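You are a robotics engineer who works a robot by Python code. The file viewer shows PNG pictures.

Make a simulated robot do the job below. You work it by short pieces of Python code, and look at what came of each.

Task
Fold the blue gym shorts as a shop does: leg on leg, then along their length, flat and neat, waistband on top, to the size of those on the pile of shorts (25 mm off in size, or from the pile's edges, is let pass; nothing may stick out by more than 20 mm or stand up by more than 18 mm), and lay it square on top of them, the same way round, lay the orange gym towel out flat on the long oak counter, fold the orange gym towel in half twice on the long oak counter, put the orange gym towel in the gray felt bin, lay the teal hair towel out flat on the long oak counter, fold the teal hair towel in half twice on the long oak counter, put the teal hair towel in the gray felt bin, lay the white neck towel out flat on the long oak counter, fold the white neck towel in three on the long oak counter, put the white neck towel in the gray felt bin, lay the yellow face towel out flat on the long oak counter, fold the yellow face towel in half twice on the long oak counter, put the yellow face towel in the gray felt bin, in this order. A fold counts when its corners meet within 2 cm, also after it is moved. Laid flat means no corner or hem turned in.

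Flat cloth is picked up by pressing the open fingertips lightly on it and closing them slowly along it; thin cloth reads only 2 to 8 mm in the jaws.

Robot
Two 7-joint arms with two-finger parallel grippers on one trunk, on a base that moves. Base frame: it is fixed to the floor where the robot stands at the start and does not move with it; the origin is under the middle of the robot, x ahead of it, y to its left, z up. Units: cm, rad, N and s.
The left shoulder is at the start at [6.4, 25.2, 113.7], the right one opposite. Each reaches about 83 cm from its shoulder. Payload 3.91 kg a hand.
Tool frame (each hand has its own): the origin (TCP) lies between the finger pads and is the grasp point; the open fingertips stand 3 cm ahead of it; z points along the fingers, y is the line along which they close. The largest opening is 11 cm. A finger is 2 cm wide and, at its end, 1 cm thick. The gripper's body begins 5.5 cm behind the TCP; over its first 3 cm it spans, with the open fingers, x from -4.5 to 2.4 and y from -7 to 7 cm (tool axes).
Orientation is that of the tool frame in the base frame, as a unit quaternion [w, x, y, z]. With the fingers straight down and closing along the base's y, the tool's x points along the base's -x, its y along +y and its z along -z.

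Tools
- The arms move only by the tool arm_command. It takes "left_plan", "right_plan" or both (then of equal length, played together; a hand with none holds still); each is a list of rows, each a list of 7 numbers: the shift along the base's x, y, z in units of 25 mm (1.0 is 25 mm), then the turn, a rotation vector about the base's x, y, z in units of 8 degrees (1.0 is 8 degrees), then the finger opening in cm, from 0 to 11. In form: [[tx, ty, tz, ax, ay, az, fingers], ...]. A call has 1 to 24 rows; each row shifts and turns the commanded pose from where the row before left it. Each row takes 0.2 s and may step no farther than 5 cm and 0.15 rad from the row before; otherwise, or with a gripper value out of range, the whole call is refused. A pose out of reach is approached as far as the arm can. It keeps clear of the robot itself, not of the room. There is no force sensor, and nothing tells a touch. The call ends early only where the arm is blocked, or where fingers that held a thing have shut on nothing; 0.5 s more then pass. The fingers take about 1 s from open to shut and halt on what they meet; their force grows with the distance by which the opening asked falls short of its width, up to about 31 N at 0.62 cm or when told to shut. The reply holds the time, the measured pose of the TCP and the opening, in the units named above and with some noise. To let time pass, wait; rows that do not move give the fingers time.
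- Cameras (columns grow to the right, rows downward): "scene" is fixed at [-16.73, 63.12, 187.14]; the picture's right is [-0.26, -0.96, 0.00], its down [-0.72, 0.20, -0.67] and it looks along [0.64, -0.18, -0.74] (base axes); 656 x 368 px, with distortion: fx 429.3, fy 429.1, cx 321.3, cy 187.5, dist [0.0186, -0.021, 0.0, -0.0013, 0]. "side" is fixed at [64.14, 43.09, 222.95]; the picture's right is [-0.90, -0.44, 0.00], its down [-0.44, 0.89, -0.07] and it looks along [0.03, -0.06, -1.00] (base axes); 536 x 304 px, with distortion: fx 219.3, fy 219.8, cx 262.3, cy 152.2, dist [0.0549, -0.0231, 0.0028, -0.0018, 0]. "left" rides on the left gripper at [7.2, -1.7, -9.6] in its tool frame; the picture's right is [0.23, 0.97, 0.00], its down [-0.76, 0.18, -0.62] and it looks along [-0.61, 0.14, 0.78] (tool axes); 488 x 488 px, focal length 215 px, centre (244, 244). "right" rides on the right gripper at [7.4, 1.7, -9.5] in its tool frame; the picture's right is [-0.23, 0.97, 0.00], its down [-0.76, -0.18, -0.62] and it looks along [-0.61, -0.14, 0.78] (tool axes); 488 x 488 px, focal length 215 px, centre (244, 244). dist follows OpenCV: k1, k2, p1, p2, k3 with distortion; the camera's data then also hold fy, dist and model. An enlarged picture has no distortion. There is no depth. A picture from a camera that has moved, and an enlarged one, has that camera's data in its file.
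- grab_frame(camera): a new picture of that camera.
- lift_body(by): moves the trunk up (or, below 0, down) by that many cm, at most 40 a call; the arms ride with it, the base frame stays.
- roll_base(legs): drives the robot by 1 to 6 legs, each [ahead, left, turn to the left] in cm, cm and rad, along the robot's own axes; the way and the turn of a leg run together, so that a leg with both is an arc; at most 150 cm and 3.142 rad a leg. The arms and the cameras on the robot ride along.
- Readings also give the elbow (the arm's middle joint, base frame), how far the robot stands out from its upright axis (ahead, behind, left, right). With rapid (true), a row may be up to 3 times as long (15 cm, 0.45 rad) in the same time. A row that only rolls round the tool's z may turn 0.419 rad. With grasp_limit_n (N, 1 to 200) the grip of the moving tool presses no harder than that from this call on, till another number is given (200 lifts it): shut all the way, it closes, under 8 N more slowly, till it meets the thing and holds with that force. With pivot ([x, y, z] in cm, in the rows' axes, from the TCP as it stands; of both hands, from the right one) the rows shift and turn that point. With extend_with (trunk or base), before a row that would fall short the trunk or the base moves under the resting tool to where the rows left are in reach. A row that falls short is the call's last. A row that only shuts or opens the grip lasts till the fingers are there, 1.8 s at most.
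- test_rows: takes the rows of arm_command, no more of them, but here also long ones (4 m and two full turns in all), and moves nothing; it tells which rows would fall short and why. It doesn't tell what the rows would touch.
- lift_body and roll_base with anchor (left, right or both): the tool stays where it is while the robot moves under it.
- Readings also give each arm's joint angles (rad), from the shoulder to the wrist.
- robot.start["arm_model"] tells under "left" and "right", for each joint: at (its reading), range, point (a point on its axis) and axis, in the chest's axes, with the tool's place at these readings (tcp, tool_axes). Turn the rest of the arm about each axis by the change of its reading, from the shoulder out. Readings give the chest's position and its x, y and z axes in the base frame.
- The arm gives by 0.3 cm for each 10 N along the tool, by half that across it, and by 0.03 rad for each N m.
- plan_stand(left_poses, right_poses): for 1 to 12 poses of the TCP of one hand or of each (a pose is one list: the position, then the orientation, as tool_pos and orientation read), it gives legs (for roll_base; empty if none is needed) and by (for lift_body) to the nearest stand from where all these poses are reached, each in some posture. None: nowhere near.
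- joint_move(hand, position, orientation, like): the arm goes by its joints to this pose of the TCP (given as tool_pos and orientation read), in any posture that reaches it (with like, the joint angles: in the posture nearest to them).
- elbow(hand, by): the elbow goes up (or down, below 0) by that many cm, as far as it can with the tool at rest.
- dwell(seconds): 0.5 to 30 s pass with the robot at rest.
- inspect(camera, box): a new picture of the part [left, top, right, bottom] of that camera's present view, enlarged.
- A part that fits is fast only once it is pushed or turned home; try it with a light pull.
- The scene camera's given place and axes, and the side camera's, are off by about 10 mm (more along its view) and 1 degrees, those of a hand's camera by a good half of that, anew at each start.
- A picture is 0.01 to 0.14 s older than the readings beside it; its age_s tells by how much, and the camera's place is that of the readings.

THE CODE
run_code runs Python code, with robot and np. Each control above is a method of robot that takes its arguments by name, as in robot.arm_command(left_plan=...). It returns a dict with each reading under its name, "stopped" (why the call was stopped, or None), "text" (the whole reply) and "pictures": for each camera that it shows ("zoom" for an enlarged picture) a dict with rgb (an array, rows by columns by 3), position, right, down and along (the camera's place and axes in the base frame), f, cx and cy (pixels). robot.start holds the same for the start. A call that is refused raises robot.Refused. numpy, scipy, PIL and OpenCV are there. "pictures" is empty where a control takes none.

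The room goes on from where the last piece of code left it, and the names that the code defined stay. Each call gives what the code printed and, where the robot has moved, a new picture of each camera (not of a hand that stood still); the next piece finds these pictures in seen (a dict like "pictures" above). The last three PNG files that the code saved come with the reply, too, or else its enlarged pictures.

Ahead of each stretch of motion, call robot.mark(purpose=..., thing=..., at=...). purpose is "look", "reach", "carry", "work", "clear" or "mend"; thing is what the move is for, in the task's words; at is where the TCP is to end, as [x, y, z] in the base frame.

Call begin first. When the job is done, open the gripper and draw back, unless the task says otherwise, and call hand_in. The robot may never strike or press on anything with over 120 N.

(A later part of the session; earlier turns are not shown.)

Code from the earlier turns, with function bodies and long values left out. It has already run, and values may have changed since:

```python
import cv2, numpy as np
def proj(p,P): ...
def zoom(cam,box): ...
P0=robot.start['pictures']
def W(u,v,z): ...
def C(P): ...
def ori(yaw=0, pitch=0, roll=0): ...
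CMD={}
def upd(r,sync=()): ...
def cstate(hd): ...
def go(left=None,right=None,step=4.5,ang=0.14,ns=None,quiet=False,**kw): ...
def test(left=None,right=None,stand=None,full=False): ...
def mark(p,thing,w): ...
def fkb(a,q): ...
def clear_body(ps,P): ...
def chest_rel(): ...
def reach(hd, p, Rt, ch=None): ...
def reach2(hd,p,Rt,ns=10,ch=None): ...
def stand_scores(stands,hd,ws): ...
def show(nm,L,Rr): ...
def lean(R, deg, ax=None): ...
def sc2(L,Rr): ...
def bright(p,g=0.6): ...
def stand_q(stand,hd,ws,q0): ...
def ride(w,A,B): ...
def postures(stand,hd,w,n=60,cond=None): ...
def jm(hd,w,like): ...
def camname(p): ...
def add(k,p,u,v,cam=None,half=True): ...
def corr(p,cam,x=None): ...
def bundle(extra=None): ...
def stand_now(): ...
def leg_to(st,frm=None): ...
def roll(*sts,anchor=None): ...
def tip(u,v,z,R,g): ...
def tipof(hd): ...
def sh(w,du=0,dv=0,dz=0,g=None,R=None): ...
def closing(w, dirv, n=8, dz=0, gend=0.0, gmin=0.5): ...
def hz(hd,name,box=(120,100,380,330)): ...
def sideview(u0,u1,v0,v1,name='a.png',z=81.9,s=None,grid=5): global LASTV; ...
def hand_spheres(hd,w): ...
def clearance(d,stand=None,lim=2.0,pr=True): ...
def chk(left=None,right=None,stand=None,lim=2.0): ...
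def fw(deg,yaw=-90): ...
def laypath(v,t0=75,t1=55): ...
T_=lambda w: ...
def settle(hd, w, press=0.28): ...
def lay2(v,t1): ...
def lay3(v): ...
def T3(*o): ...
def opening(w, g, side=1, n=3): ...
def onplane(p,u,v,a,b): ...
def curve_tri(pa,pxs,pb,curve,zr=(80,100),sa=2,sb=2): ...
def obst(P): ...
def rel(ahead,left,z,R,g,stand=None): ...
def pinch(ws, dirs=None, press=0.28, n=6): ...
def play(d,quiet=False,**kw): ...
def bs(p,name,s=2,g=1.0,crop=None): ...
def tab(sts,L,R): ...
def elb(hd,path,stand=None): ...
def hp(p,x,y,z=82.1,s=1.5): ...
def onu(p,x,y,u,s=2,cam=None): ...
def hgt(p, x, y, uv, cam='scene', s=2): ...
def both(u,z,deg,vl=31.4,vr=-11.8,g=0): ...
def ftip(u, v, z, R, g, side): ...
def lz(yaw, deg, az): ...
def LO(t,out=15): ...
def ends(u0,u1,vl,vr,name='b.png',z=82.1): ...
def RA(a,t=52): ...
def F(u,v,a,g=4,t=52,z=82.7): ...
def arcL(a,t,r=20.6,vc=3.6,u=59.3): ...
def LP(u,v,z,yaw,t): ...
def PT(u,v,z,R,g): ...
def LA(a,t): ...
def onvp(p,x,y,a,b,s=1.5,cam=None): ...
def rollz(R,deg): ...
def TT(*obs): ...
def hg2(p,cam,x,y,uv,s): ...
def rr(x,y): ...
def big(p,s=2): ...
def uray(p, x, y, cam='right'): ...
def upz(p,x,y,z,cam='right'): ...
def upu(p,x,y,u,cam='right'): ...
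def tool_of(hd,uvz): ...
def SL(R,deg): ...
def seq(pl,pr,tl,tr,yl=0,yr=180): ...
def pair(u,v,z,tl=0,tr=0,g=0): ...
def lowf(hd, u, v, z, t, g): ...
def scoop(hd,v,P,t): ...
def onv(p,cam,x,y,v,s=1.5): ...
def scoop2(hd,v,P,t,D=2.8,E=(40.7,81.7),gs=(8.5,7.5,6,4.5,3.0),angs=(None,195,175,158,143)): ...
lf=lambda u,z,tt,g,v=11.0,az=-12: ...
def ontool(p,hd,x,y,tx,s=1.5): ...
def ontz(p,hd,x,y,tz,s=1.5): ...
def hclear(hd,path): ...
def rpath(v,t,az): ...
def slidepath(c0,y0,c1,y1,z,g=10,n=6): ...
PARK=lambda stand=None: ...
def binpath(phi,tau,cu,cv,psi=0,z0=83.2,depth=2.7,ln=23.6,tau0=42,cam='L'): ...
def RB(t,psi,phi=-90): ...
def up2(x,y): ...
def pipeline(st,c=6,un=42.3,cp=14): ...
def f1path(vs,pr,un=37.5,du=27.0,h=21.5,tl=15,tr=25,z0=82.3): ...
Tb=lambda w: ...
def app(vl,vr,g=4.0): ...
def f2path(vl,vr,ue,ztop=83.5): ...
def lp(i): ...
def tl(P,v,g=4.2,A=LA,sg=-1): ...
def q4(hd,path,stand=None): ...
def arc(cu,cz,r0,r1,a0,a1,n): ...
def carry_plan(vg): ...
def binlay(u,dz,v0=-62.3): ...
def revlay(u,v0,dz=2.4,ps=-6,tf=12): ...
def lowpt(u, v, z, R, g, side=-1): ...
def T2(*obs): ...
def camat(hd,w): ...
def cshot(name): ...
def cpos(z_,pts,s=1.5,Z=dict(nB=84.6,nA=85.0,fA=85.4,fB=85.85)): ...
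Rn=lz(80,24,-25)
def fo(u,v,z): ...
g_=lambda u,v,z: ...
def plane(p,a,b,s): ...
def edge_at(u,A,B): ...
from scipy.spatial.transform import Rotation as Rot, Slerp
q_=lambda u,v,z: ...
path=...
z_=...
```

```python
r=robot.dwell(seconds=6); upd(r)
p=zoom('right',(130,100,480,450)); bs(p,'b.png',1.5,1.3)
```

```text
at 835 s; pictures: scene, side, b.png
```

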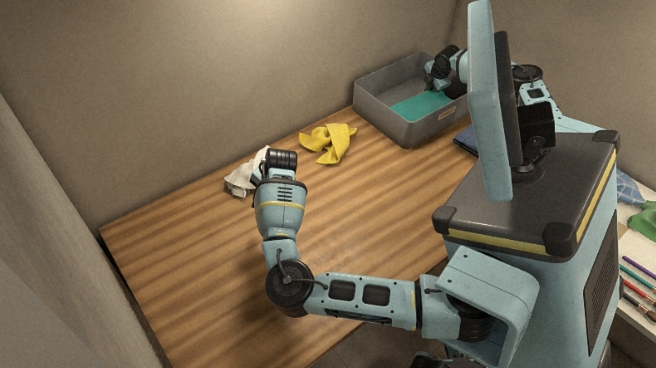

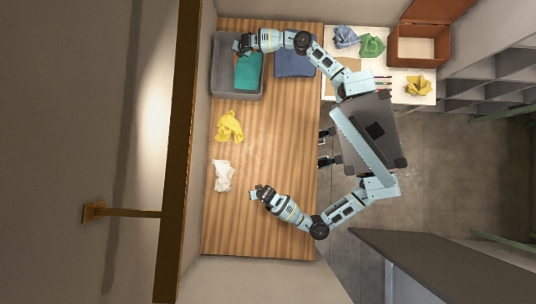

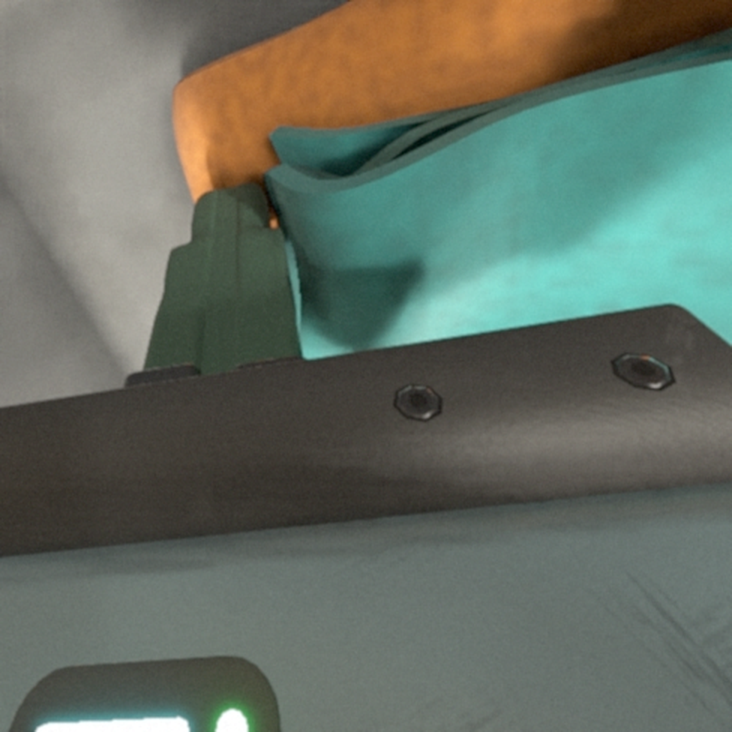

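```python
mark('clear','teal hair towel',fo(97.0,-58.0,88.2))
r=go(None,[fo(96.1,-58.0,85.2),fo(96.7,-58.0,85.45),fo(97.0,-58.0,86.2),fo(97.0,-58.0,88.2)],ang=0.12)
z_=cshot('a.png')
p=zoom('right',(130,60,480,410)); bs(p,'b.png',1.5,1.3)
```

```text
t 836.0 right uvz [ 96.76 -57.58  91.02] g 0.00 err [0.07 0.06 0.06] elbow [ 59. -50. 113.]
at 836 s; pictures: scene, right, side, a.png, b.png
```

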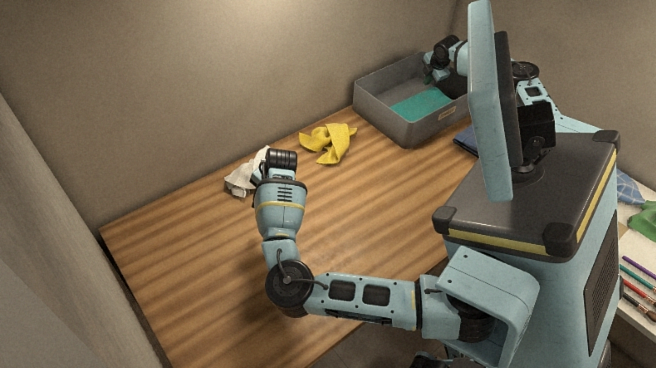

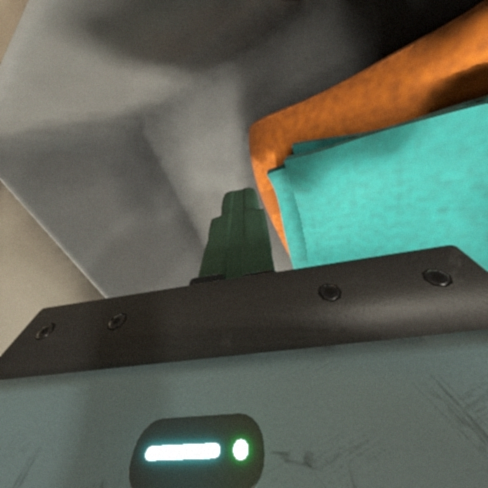

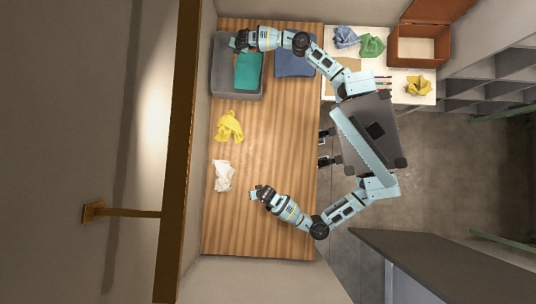

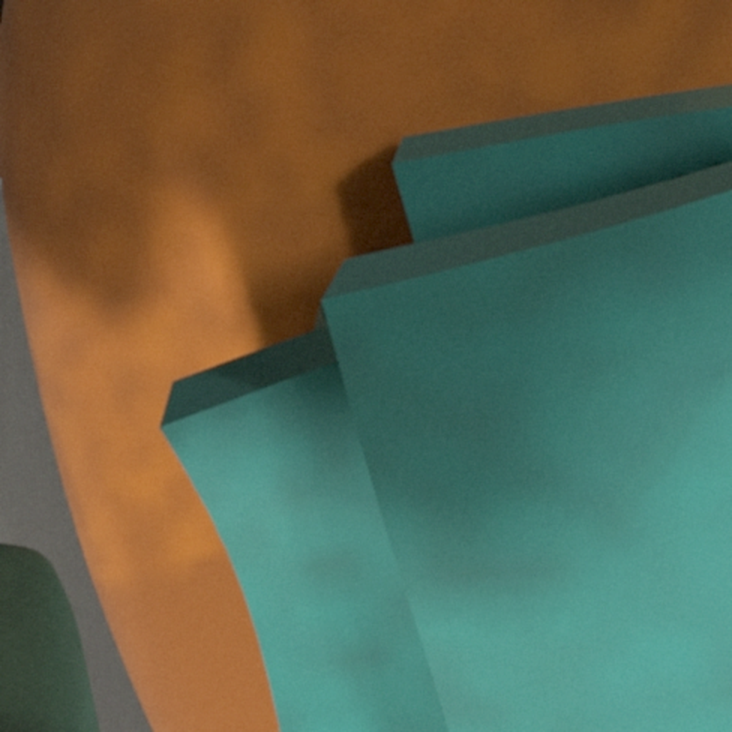

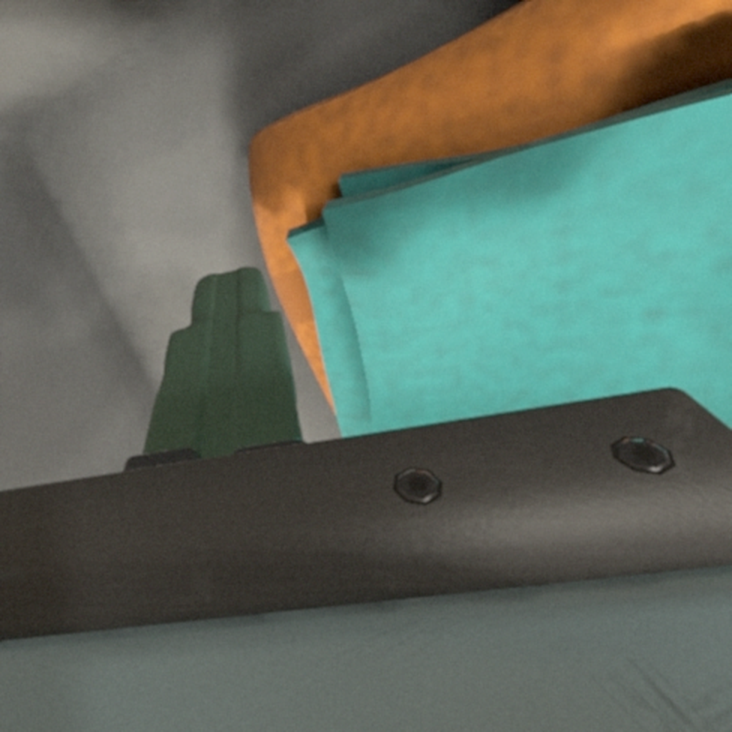

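```python
zA=z_
cpos(z_,dict(nB=(392,163),fA=(161,427),fB=(321,300)),Z={'nB':84.6,'nA':85.3,'fA':85.4,'fB':85.95})
print(C(z_['position']))
for w in [PT(90,-54,96,Rn,0),PT(92,-52,98,lz(80,20,-25),0),PT(88,-50,100,lz(70,20,-25),0)]:
    print(camat('right',w))
```

```text
{'nB': [94.86, -60.41, 84.6], 'fA': [96.78, -59.28, 85.4], 'fB': [95.16, -59.9, 85.95]} [('nB', 'fA', 2.23, 2.37), ('nB', 'fB', 0.59, 1.47), ('fA', 'fB', 1.73, 1.82)]
[ 90.23352346 -62.88015381  99.76      ]
[ 82.4 -58.8 107.5]
[ 85.2 -57.2 109.8]
[ 80.1 -54.6 111.4]
at 836 s; pictures: none, as the robot has not moved
```

```python
path=[fo(95,-56,92),PT(88.5,-52,96,Rn,0)]
print(hclear('right',path),test(None,path))
mark('clear','teal hair towel',path[-1])
r=go(None,path)
zB=z_=cshot('a.png')
```

```text
(6.8, 'body', 1) every row is in reach
t 837.5 right uvz [ 87.39 -51.48  98.74] g 0.00 err [-0.    0.01 -0.  ] elbow [ 51. -58. 115.]
at 837 s; pictures: scene, right, side, a.png
```

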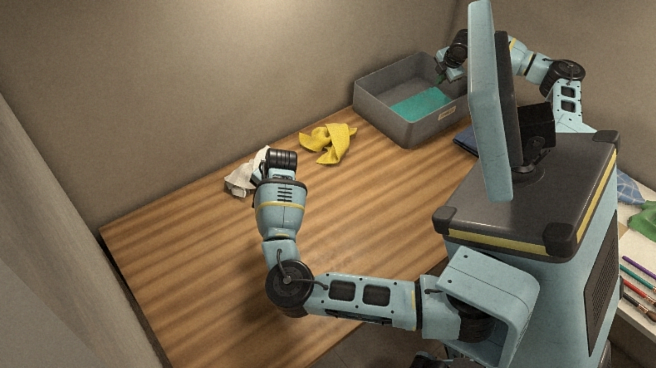

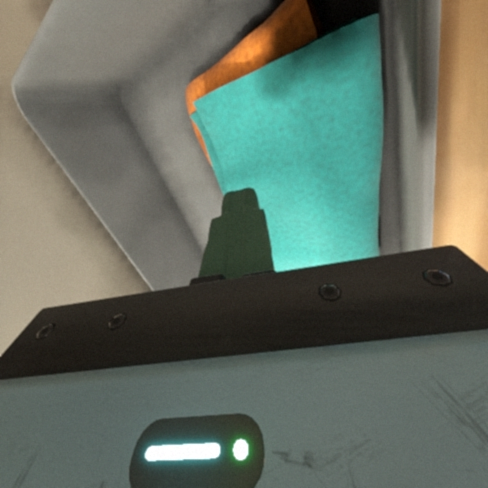

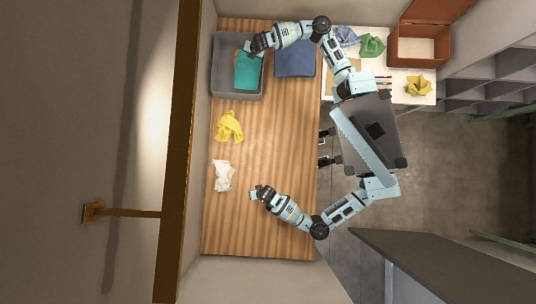

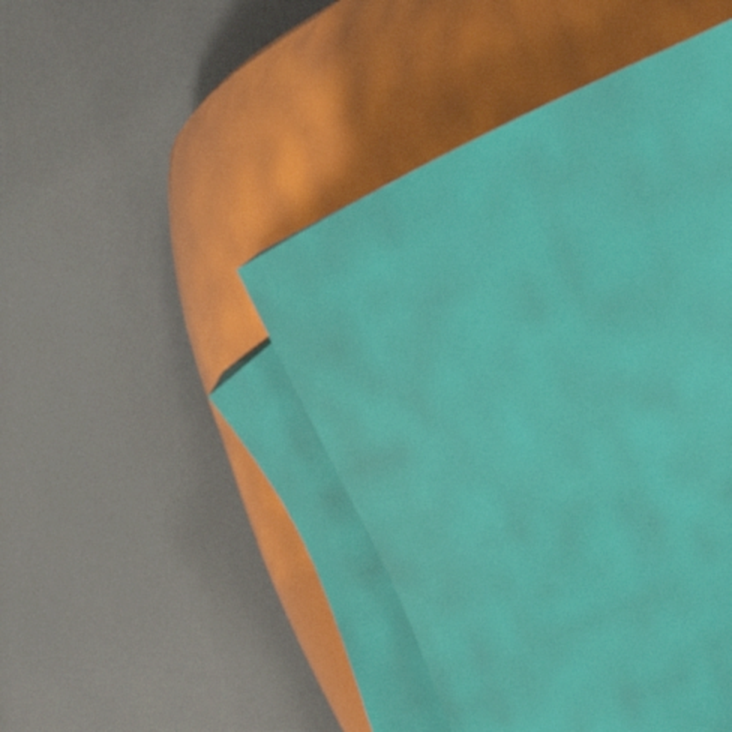

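```python
def ray_(p,x,y,s):
    d=np.array(p['right'])*(x/s-p['cx'])/p['f']+np.array(p['down'])*(y/s-p['cy'])/p['f']+np.array(p['along'])
    return np.array(p['position'],float),d/np.linalg.norm(d)
def tri_(*obs):
    A=np.zeros((3,3));b=np.zeros(3);rs=[]
    for p,x,y,s in obs:
        o,d=ray_(p,x,y,s);M=np.eye(3)-np.outer(d,d);A+=M;b+=M@o;rs.append((o,M))
    X=np.linalg.solve(A,b)
    return np.round(C(X),2),[round(float(np.linalg.norm(M@(X-o))),2) for o,M in rs]
print(tri_((zA,161,427,1.5),(zB,209,396,1.5)))
print(tri_((zA,321,300,1.5),(zB,238,270,1.5)))
print(hp(zA,392,163,84.6,1.5),hp(corr(zA,'right'),392,163,84.6,1.5))
```

```text
(array([ 96.04, -60.05,  86.64]), [0.02, 0.02])
(array([ 94.37, -60.72,  87.61]), [0.02, 0.02])
[ 94.5976153  -60.97789314] [ 94.86014687 -60.40841389]
at 837 s; pictures: none, as the robot has not moved
```

```python
cA,cB=corr(zA,'right'),corr(zB,'right')
print(C(cA['position']),C(zA['position']))
print(tri_((cA,161,427,1.5),(cB,209,396,1.5)))
print(tri_((cA,321,300,1.5),(cB,238,270,1.5)))
print(tri_((zA,174,381,1.5),(zB,223,372,1.5)))
p=zoom('right',(100,0,400,300)); bs(p,'b.png',2,1.3)
```

```text
[ 90.64446006 -62.18812247  99.38625323] [ 90.23352346 -62.88015381  99.76      ]
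(array([ 96.34, -59.48,  86.32]), [0.03, 0.03])
(array([ 94.69, -60.14,  87.27]), [0.03, 0.03])
(array([ 96.01, -60.24,  86.24]), [0.03, 0.03])
at 837 s; pictures: b.png
```

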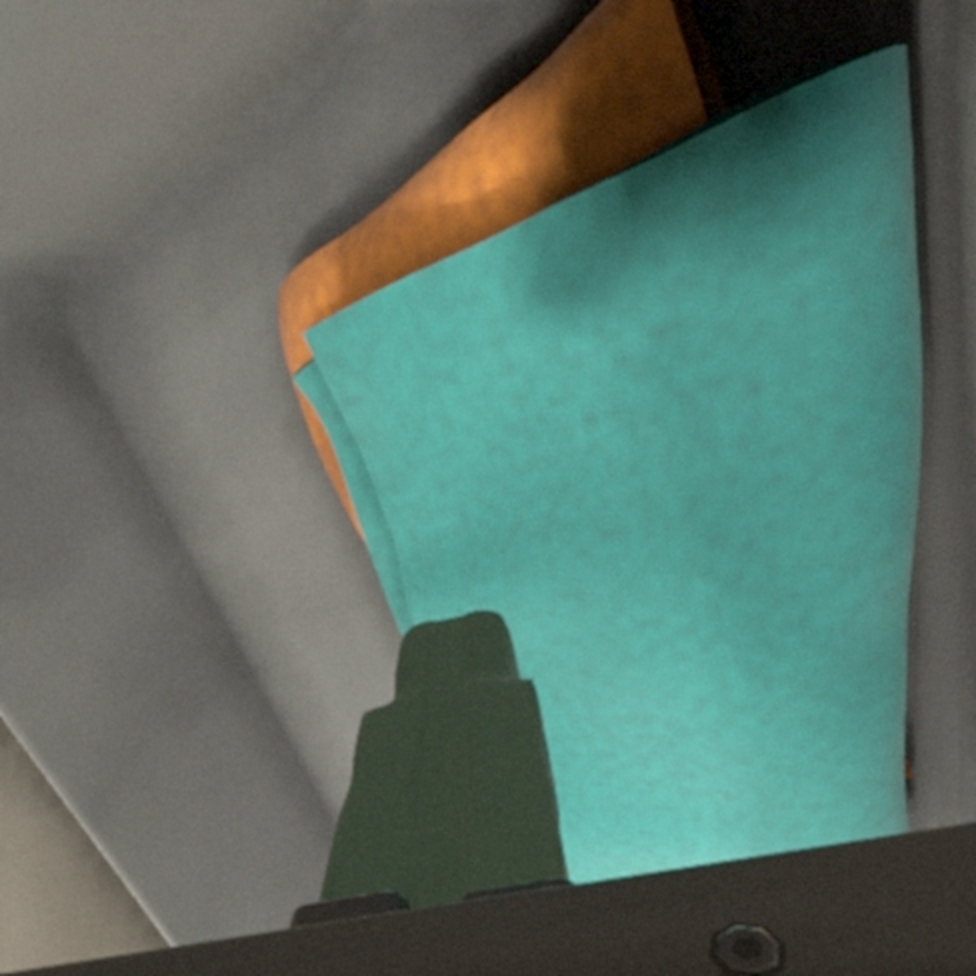

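```python
print(cstate('left'), stand_now())
pl=zoom('left',(0,0,488,488)); bs(pl,'a.png',2,1.0)
c=proj(P0['scene'],W(100,20,83)); print(c)
ps=zoom('scene',(int(c[0]-50),int(c[1]-35),int(c[0]+50),int(c[1]+35))); bs(ps,'b.png',1.5,1.0)
sideview(85,113,-28,36,'c.png',z=83)
```

```text
left uvz [79.07 28.45 96.03] g 3.94 err [ 0.01 -0.07  0.02] elbow [ 47.  42. 109.] (np.float64(21.61), np.float64(-5.48), np.float64(14.38))
[258.67855596 175.21773402]
at 837 s; pictures: a.png, b.png, c.png
```

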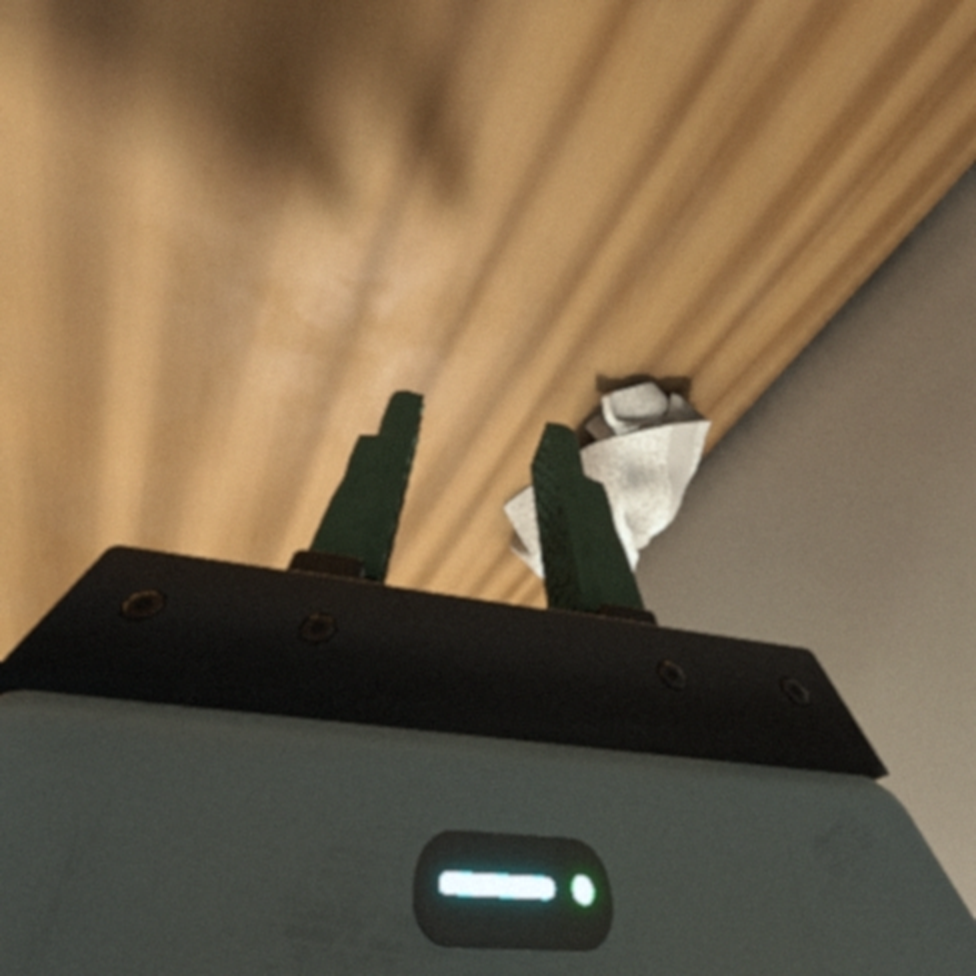

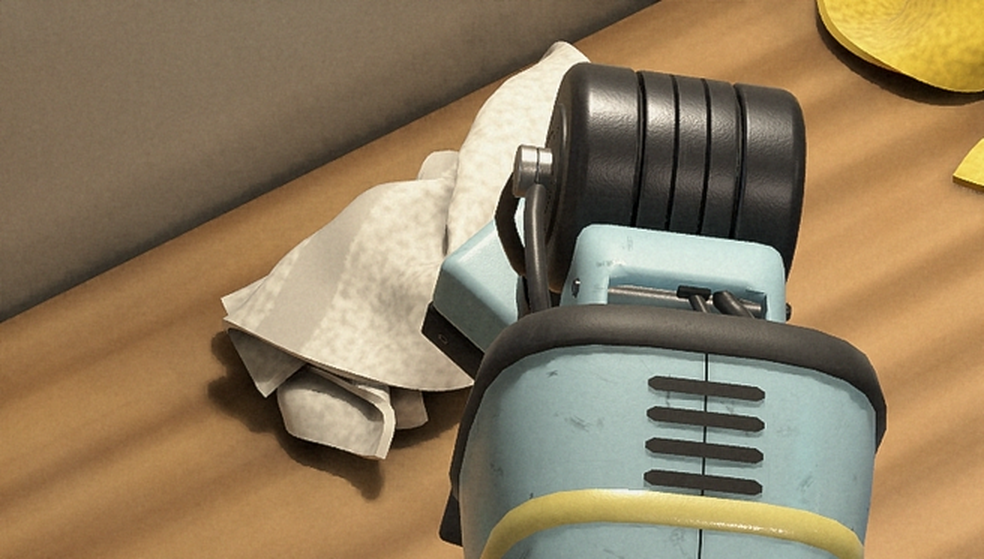

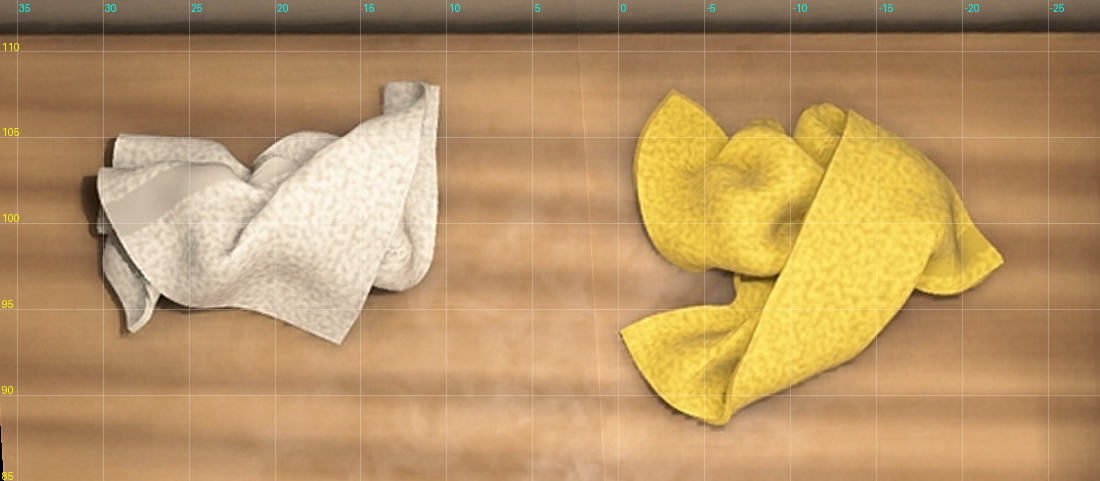

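```python
sideview(90,111,7,34,'a.png',z=83.5,s=40)
pl=zoom('left',(235,170,375,310)); bs(pl,'b.png',2,1.0)
```

```text
at 837 s; pictures: a.png, b.png
```

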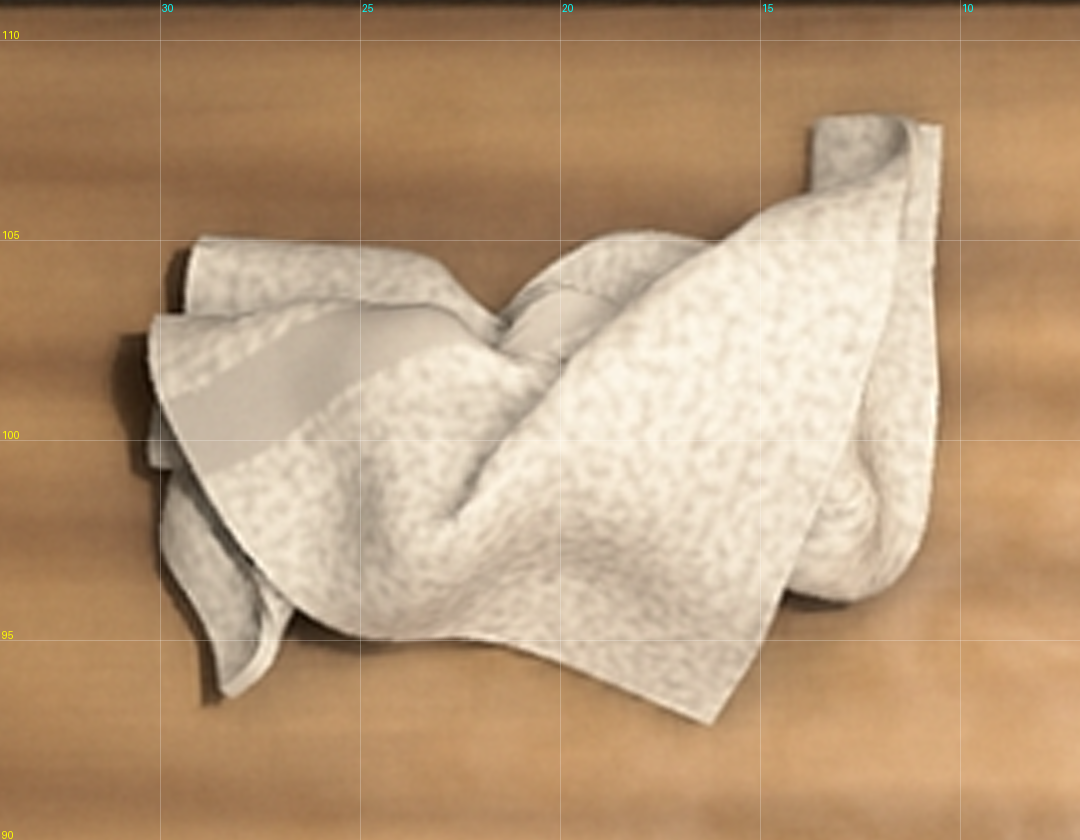

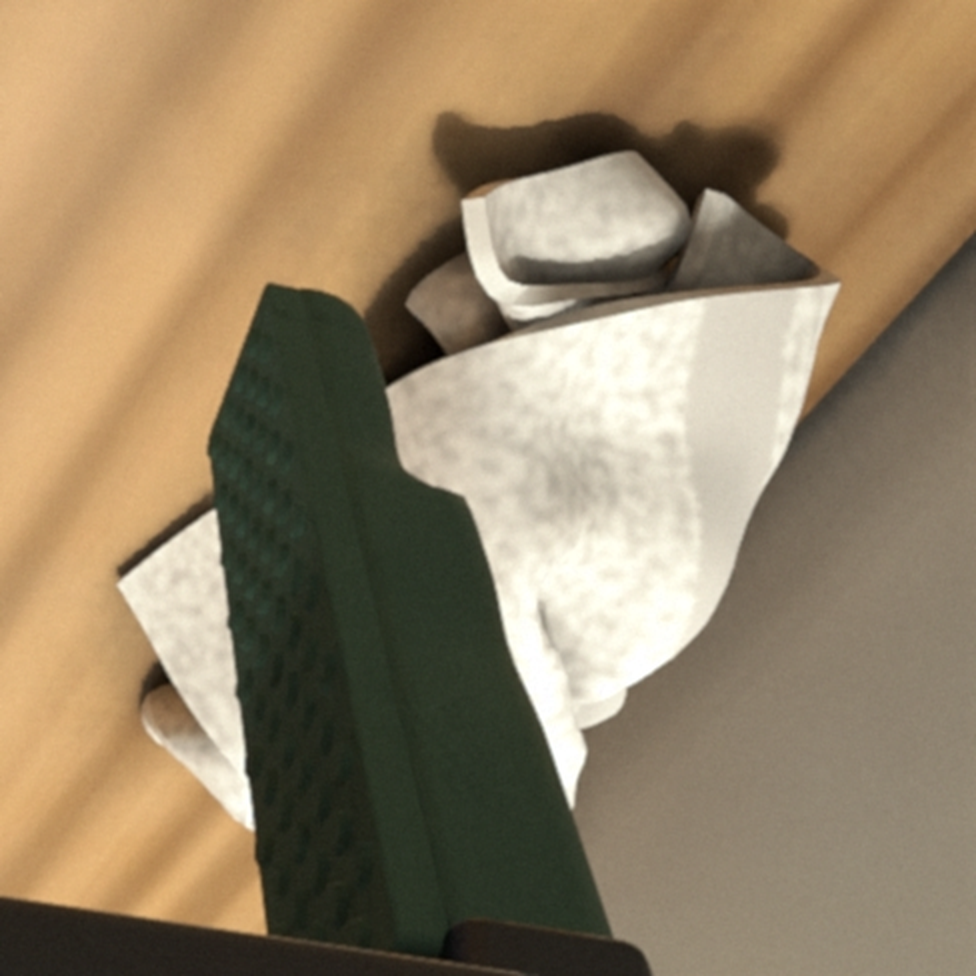

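```python
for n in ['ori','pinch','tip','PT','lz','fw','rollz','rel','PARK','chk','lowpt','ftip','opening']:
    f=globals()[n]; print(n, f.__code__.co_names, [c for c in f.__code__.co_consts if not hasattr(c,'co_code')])
def dirs(R): return {k:np.round(C(W(0,0,0)+R[:,i])-C(W(0,0,0)),2) for i,k in enumerate('xyz')}
print(dirs(ori(-19,28)))
for pt in (15,22,28,35):
    R=ori(-19,pt)
    print(pt,test([PT(92,18,90,R,4.4),PT(94.8,17.4,81.7,R,4.4)],None))
print(tip(94.8,17.4,81.7,ori(-19,28),4.4)[0], PT(94.8,17.4,81.7,ori(-19,28),4.4)[0])
```

```text
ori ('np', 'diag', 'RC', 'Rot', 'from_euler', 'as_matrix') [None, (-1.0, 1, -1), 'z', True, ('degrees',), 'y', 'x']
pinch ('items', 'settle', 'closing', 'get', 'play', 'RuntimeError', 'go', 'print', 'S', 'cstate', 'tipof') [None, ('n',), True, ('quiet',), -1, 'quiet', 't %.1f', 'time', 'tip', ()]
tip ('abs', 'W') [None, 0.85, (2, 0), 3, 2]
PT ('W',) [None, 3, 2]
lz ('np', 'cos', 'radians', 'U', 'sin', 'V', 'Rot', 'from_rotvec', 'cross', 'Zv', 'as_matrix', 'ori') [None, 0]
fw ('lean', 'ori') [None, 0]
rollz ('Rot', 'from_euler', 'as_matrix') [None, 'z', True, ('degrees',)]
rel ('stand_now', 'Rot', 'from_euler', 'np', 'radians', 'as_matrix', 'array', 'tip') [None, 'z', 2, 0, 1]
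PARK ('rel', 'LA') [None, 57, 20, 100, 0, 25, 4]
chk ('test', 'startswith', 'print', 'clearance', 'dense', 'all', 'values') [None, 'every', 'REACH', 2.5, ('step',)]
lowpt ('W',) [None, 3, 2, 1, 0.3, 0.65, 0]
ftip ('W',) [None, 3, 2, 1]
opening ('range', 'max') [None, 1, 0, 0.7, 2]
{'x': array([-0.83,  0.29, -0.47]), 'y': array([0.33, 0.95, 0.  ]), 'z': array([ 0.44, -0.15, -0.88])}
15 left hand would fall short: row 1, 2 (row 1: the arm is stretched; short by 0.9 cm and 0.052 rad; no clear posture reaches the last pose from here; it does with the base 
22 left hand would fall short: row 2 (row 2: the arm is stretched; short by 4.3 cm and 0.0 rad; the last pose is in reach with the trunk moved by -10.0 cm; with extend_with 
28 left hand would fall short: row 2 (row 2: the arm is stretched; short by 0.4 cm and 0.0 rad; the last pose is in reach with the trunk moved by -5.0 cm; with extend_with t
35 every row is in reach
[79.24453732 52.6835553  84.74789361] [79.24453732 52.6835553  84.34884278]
at 837 s; pictures: scene, side
```

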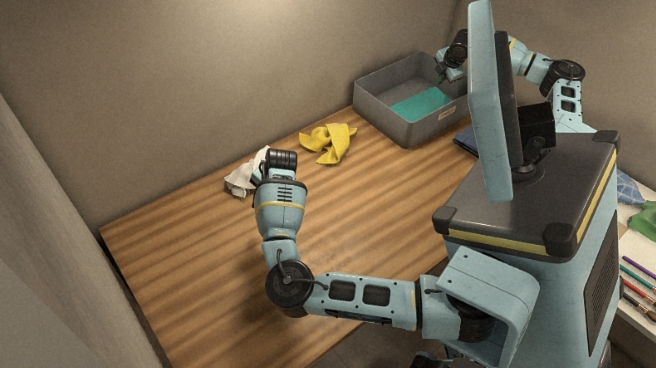

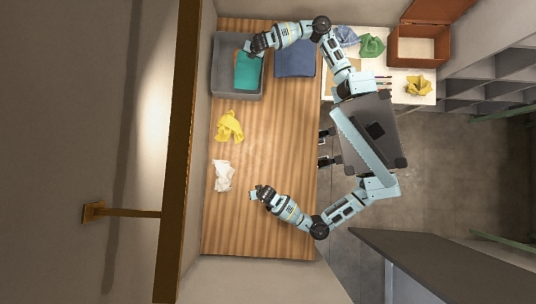

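```python
Rw=ori(-19,35)
Lp=[PT(85,23,93,Slerp([0,1],Rot.from_matrix([CMD['left'][1],Rw]))(0.55).as_matrix(),4.4),PT(91.5,18.4,87.5,Rw,4.4)]
Rp=[PT(84,-46,104,ori(62,22),2),rel(54,-22,102,ori(30,40),4.4)]
print(hclear('right',Rp), C(Rp[1][0]))
if chk(Lp,Rp):
    mark('reach','white neck towel',Lp[-1])
    r=go(Lp,Rp)
    pw1=zoom('left',(120,80,380,340)); bs(pw1,'a.png',2,1.0)
```

```text
(10.0, 'finger', 0) [ 78.00368077 -14.72846609 104.8445028 ]
t 841.1 left uvz [89.98 19.01 89.93] g 4.22 err [ 0.1   0.05 -0.03] elbow [ 51.  33. 103.]
t 841.1 right uvz [ 78.02 -14.76 104.91] g 4.40 err [ 0.01 -0.03  0.07] elbow [ 58. -52. 118.]
at 841 s; pictures: scene, right, left, side, a.png
```

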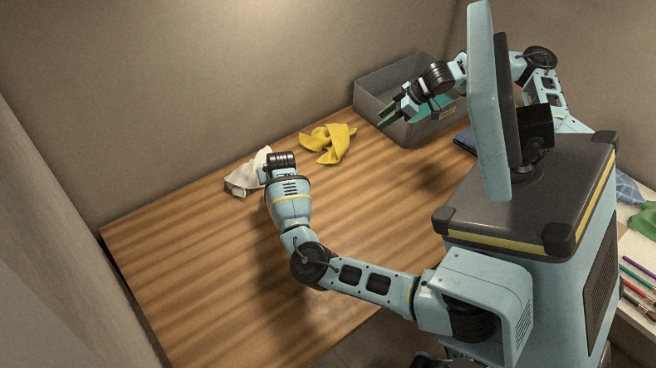

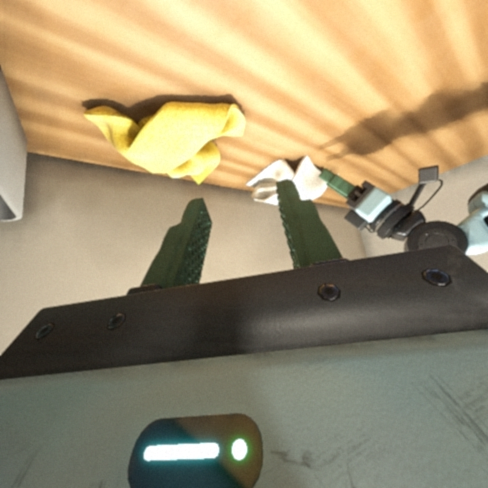

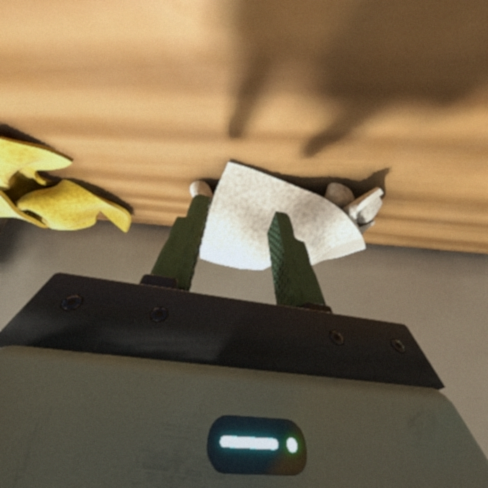

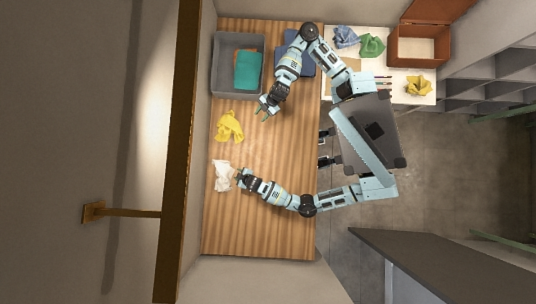

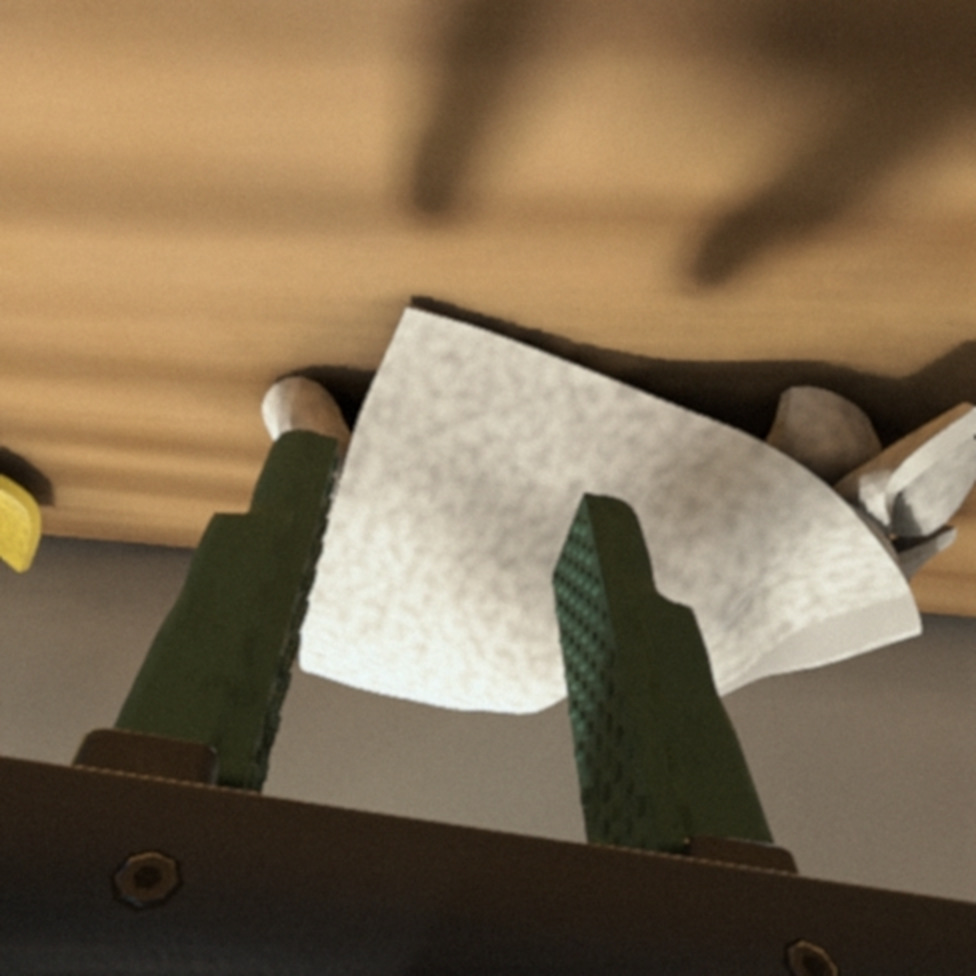

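```python
pr=zoom('right',(235,135,345,245)); bs(pr,'a.png',2,0.8)
cl=corr(pw1,'left')
print('corner on 82.0',hp(cl,407,307,82.0,2),' on 82.4',hp(cl,407,307,82.4,2))
for x,y in [(520,340),(640,390),(760,440),(372,385),(345,450)]:
    print((x,y),[np.round(hp(cl,x,y,z,2),1).tolist() for z in (82,83,84)])
print(hp(cl,412,297,81.7,2),hp(cl,640,358,81.7,2))
```

```text
corner on 82.0 [93.02011081 16.18631781]  on 82.4 [92.51985539 16.35853576]
(520, 340) [[94.1, 18.7], [92.7, 18.9], [91.4, 19.1]]
(640, 390) [[95.9, 21.5], [94.4, 21.5], [92.9, 21.4]]
(760, 440) [[98.0, 24.7], [96.3, 24.4], [94.6, 24.1]]
(372, 385) [[96.1, 14.6], [94.6, 15.1], [93.1, 15.7]]
(345, 450) [[99.7, 12.8], [97.9, 13.5], [96.0, 14.2]]
[93.05494896 16.24667443] [95.04248413 21.41483889]
at 841 s; pictures: a.png
```

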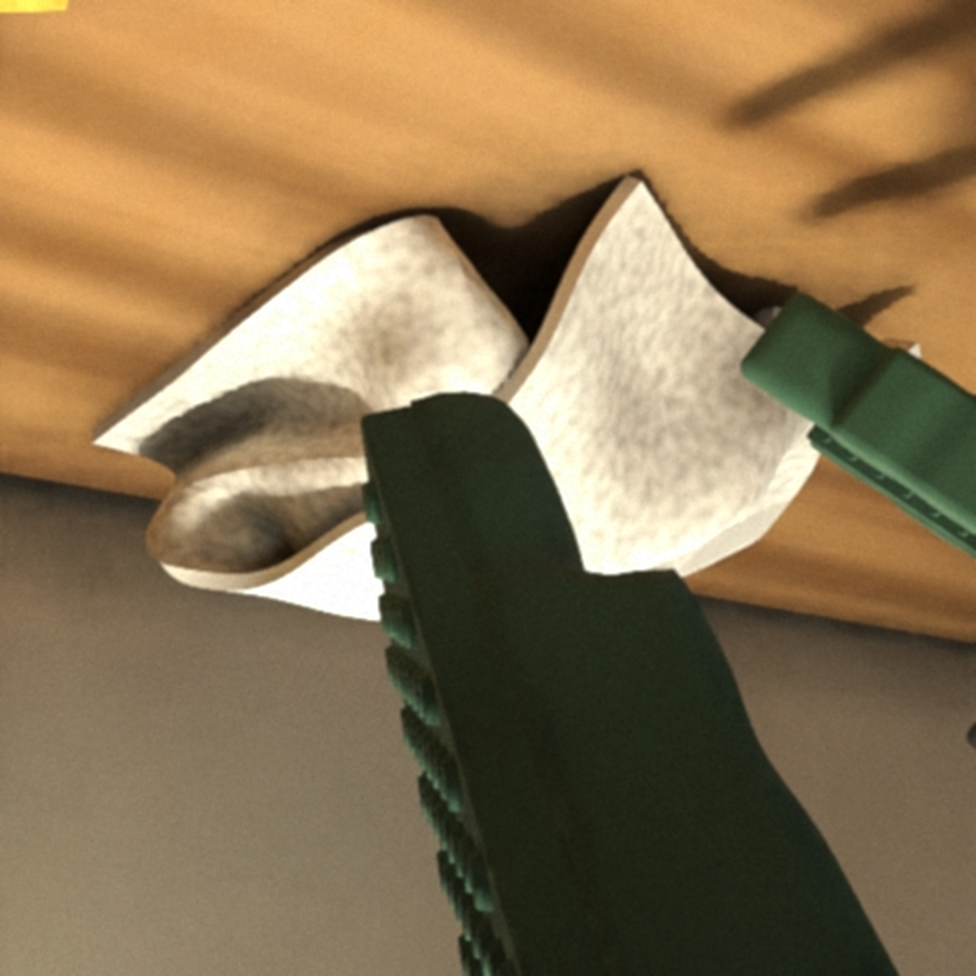

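```python
Rw=ori(-21,37)
wp=tip(95.65,18.0,81.7,Rw,4.2)
Lp=[tip(94.6,18.3,85.0,Rw,4.2),tip(95.65,18.0,82.6,Rw,4.2)]
print(test(Lp+[wp],None))
if chk(Lp+[wp],None):
    r=go(Lp,None)
    p=zoom('left',(140,110,360,330)); bs(p,'a.png',1.5,1.0)
    pr=zoom('right',(235,135,345,245)); bs(pr,'b.png',1.5,0.8)
```

```text
every row is in reach
t 842.3 left uvz [94.07 18.72 85.51] g 4.22 err [0.11 0.07 0.  ] elbow [ 53.  27. 103.]
at 842 s; pictures: scene, left, side, a.png, b.png
```

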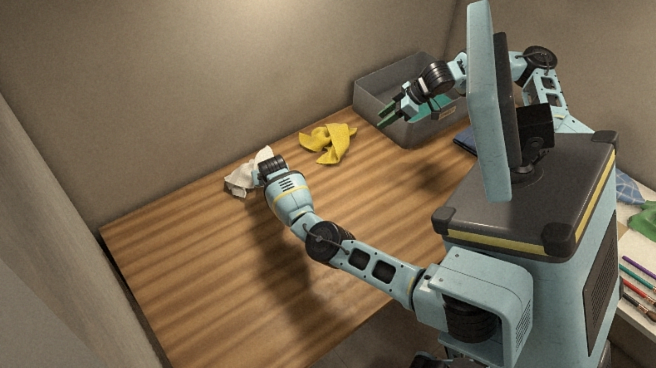

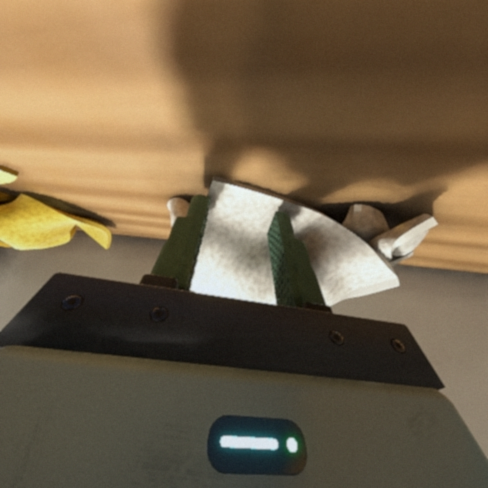

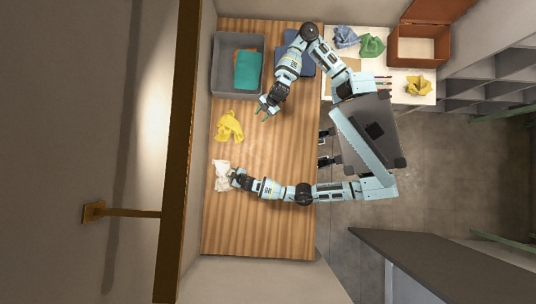

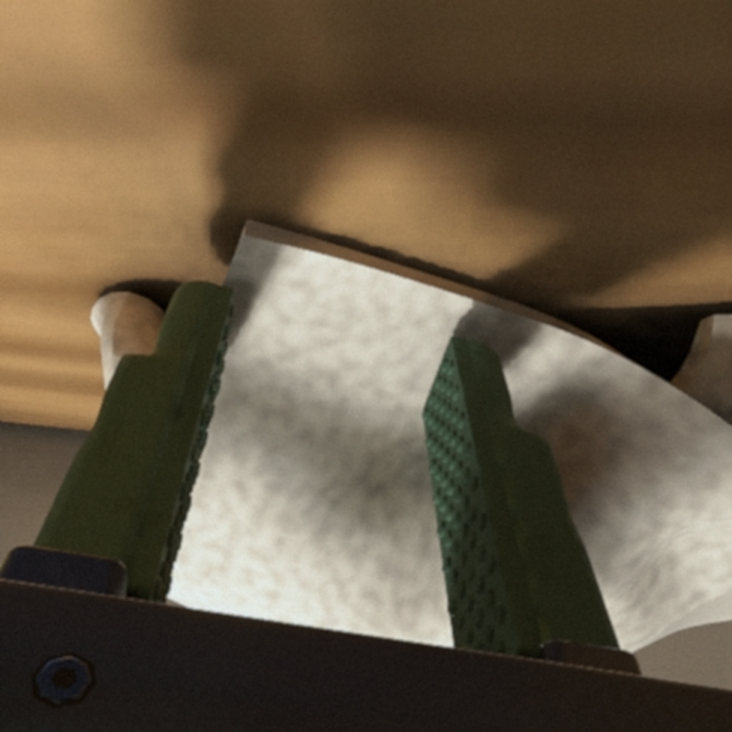

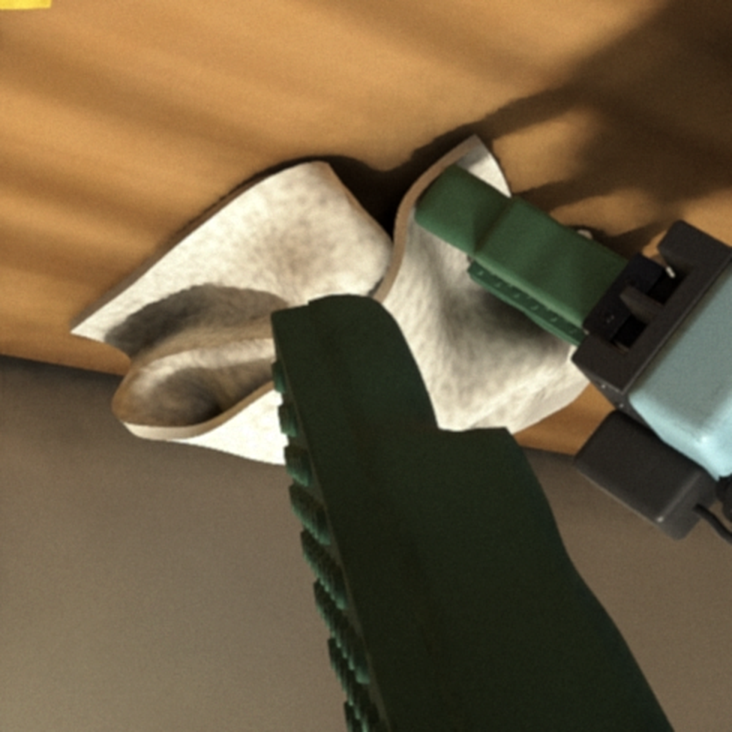

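```python
wp=tip(95.65,18.15,81.7,Rw,4.2)
r=pinch({'left':wp})
p=zoom('left',(140,110,360,330)); bs(p,'a.png',1.5,1.0)
pr=zoom('right',(235,135,345,245)); bs(pr,'b.png',1.5,0.8)
```

```text
t 845.0 left uvz [94.07 18.84 85.21] g 0.00 err [ 0.11  0.04 -0.02] elbow [ 53.  27. 103.] tip [95.75 18.2  82.3 ]
at 845 s; pictures: scene, left, side, a.png, b.png
```

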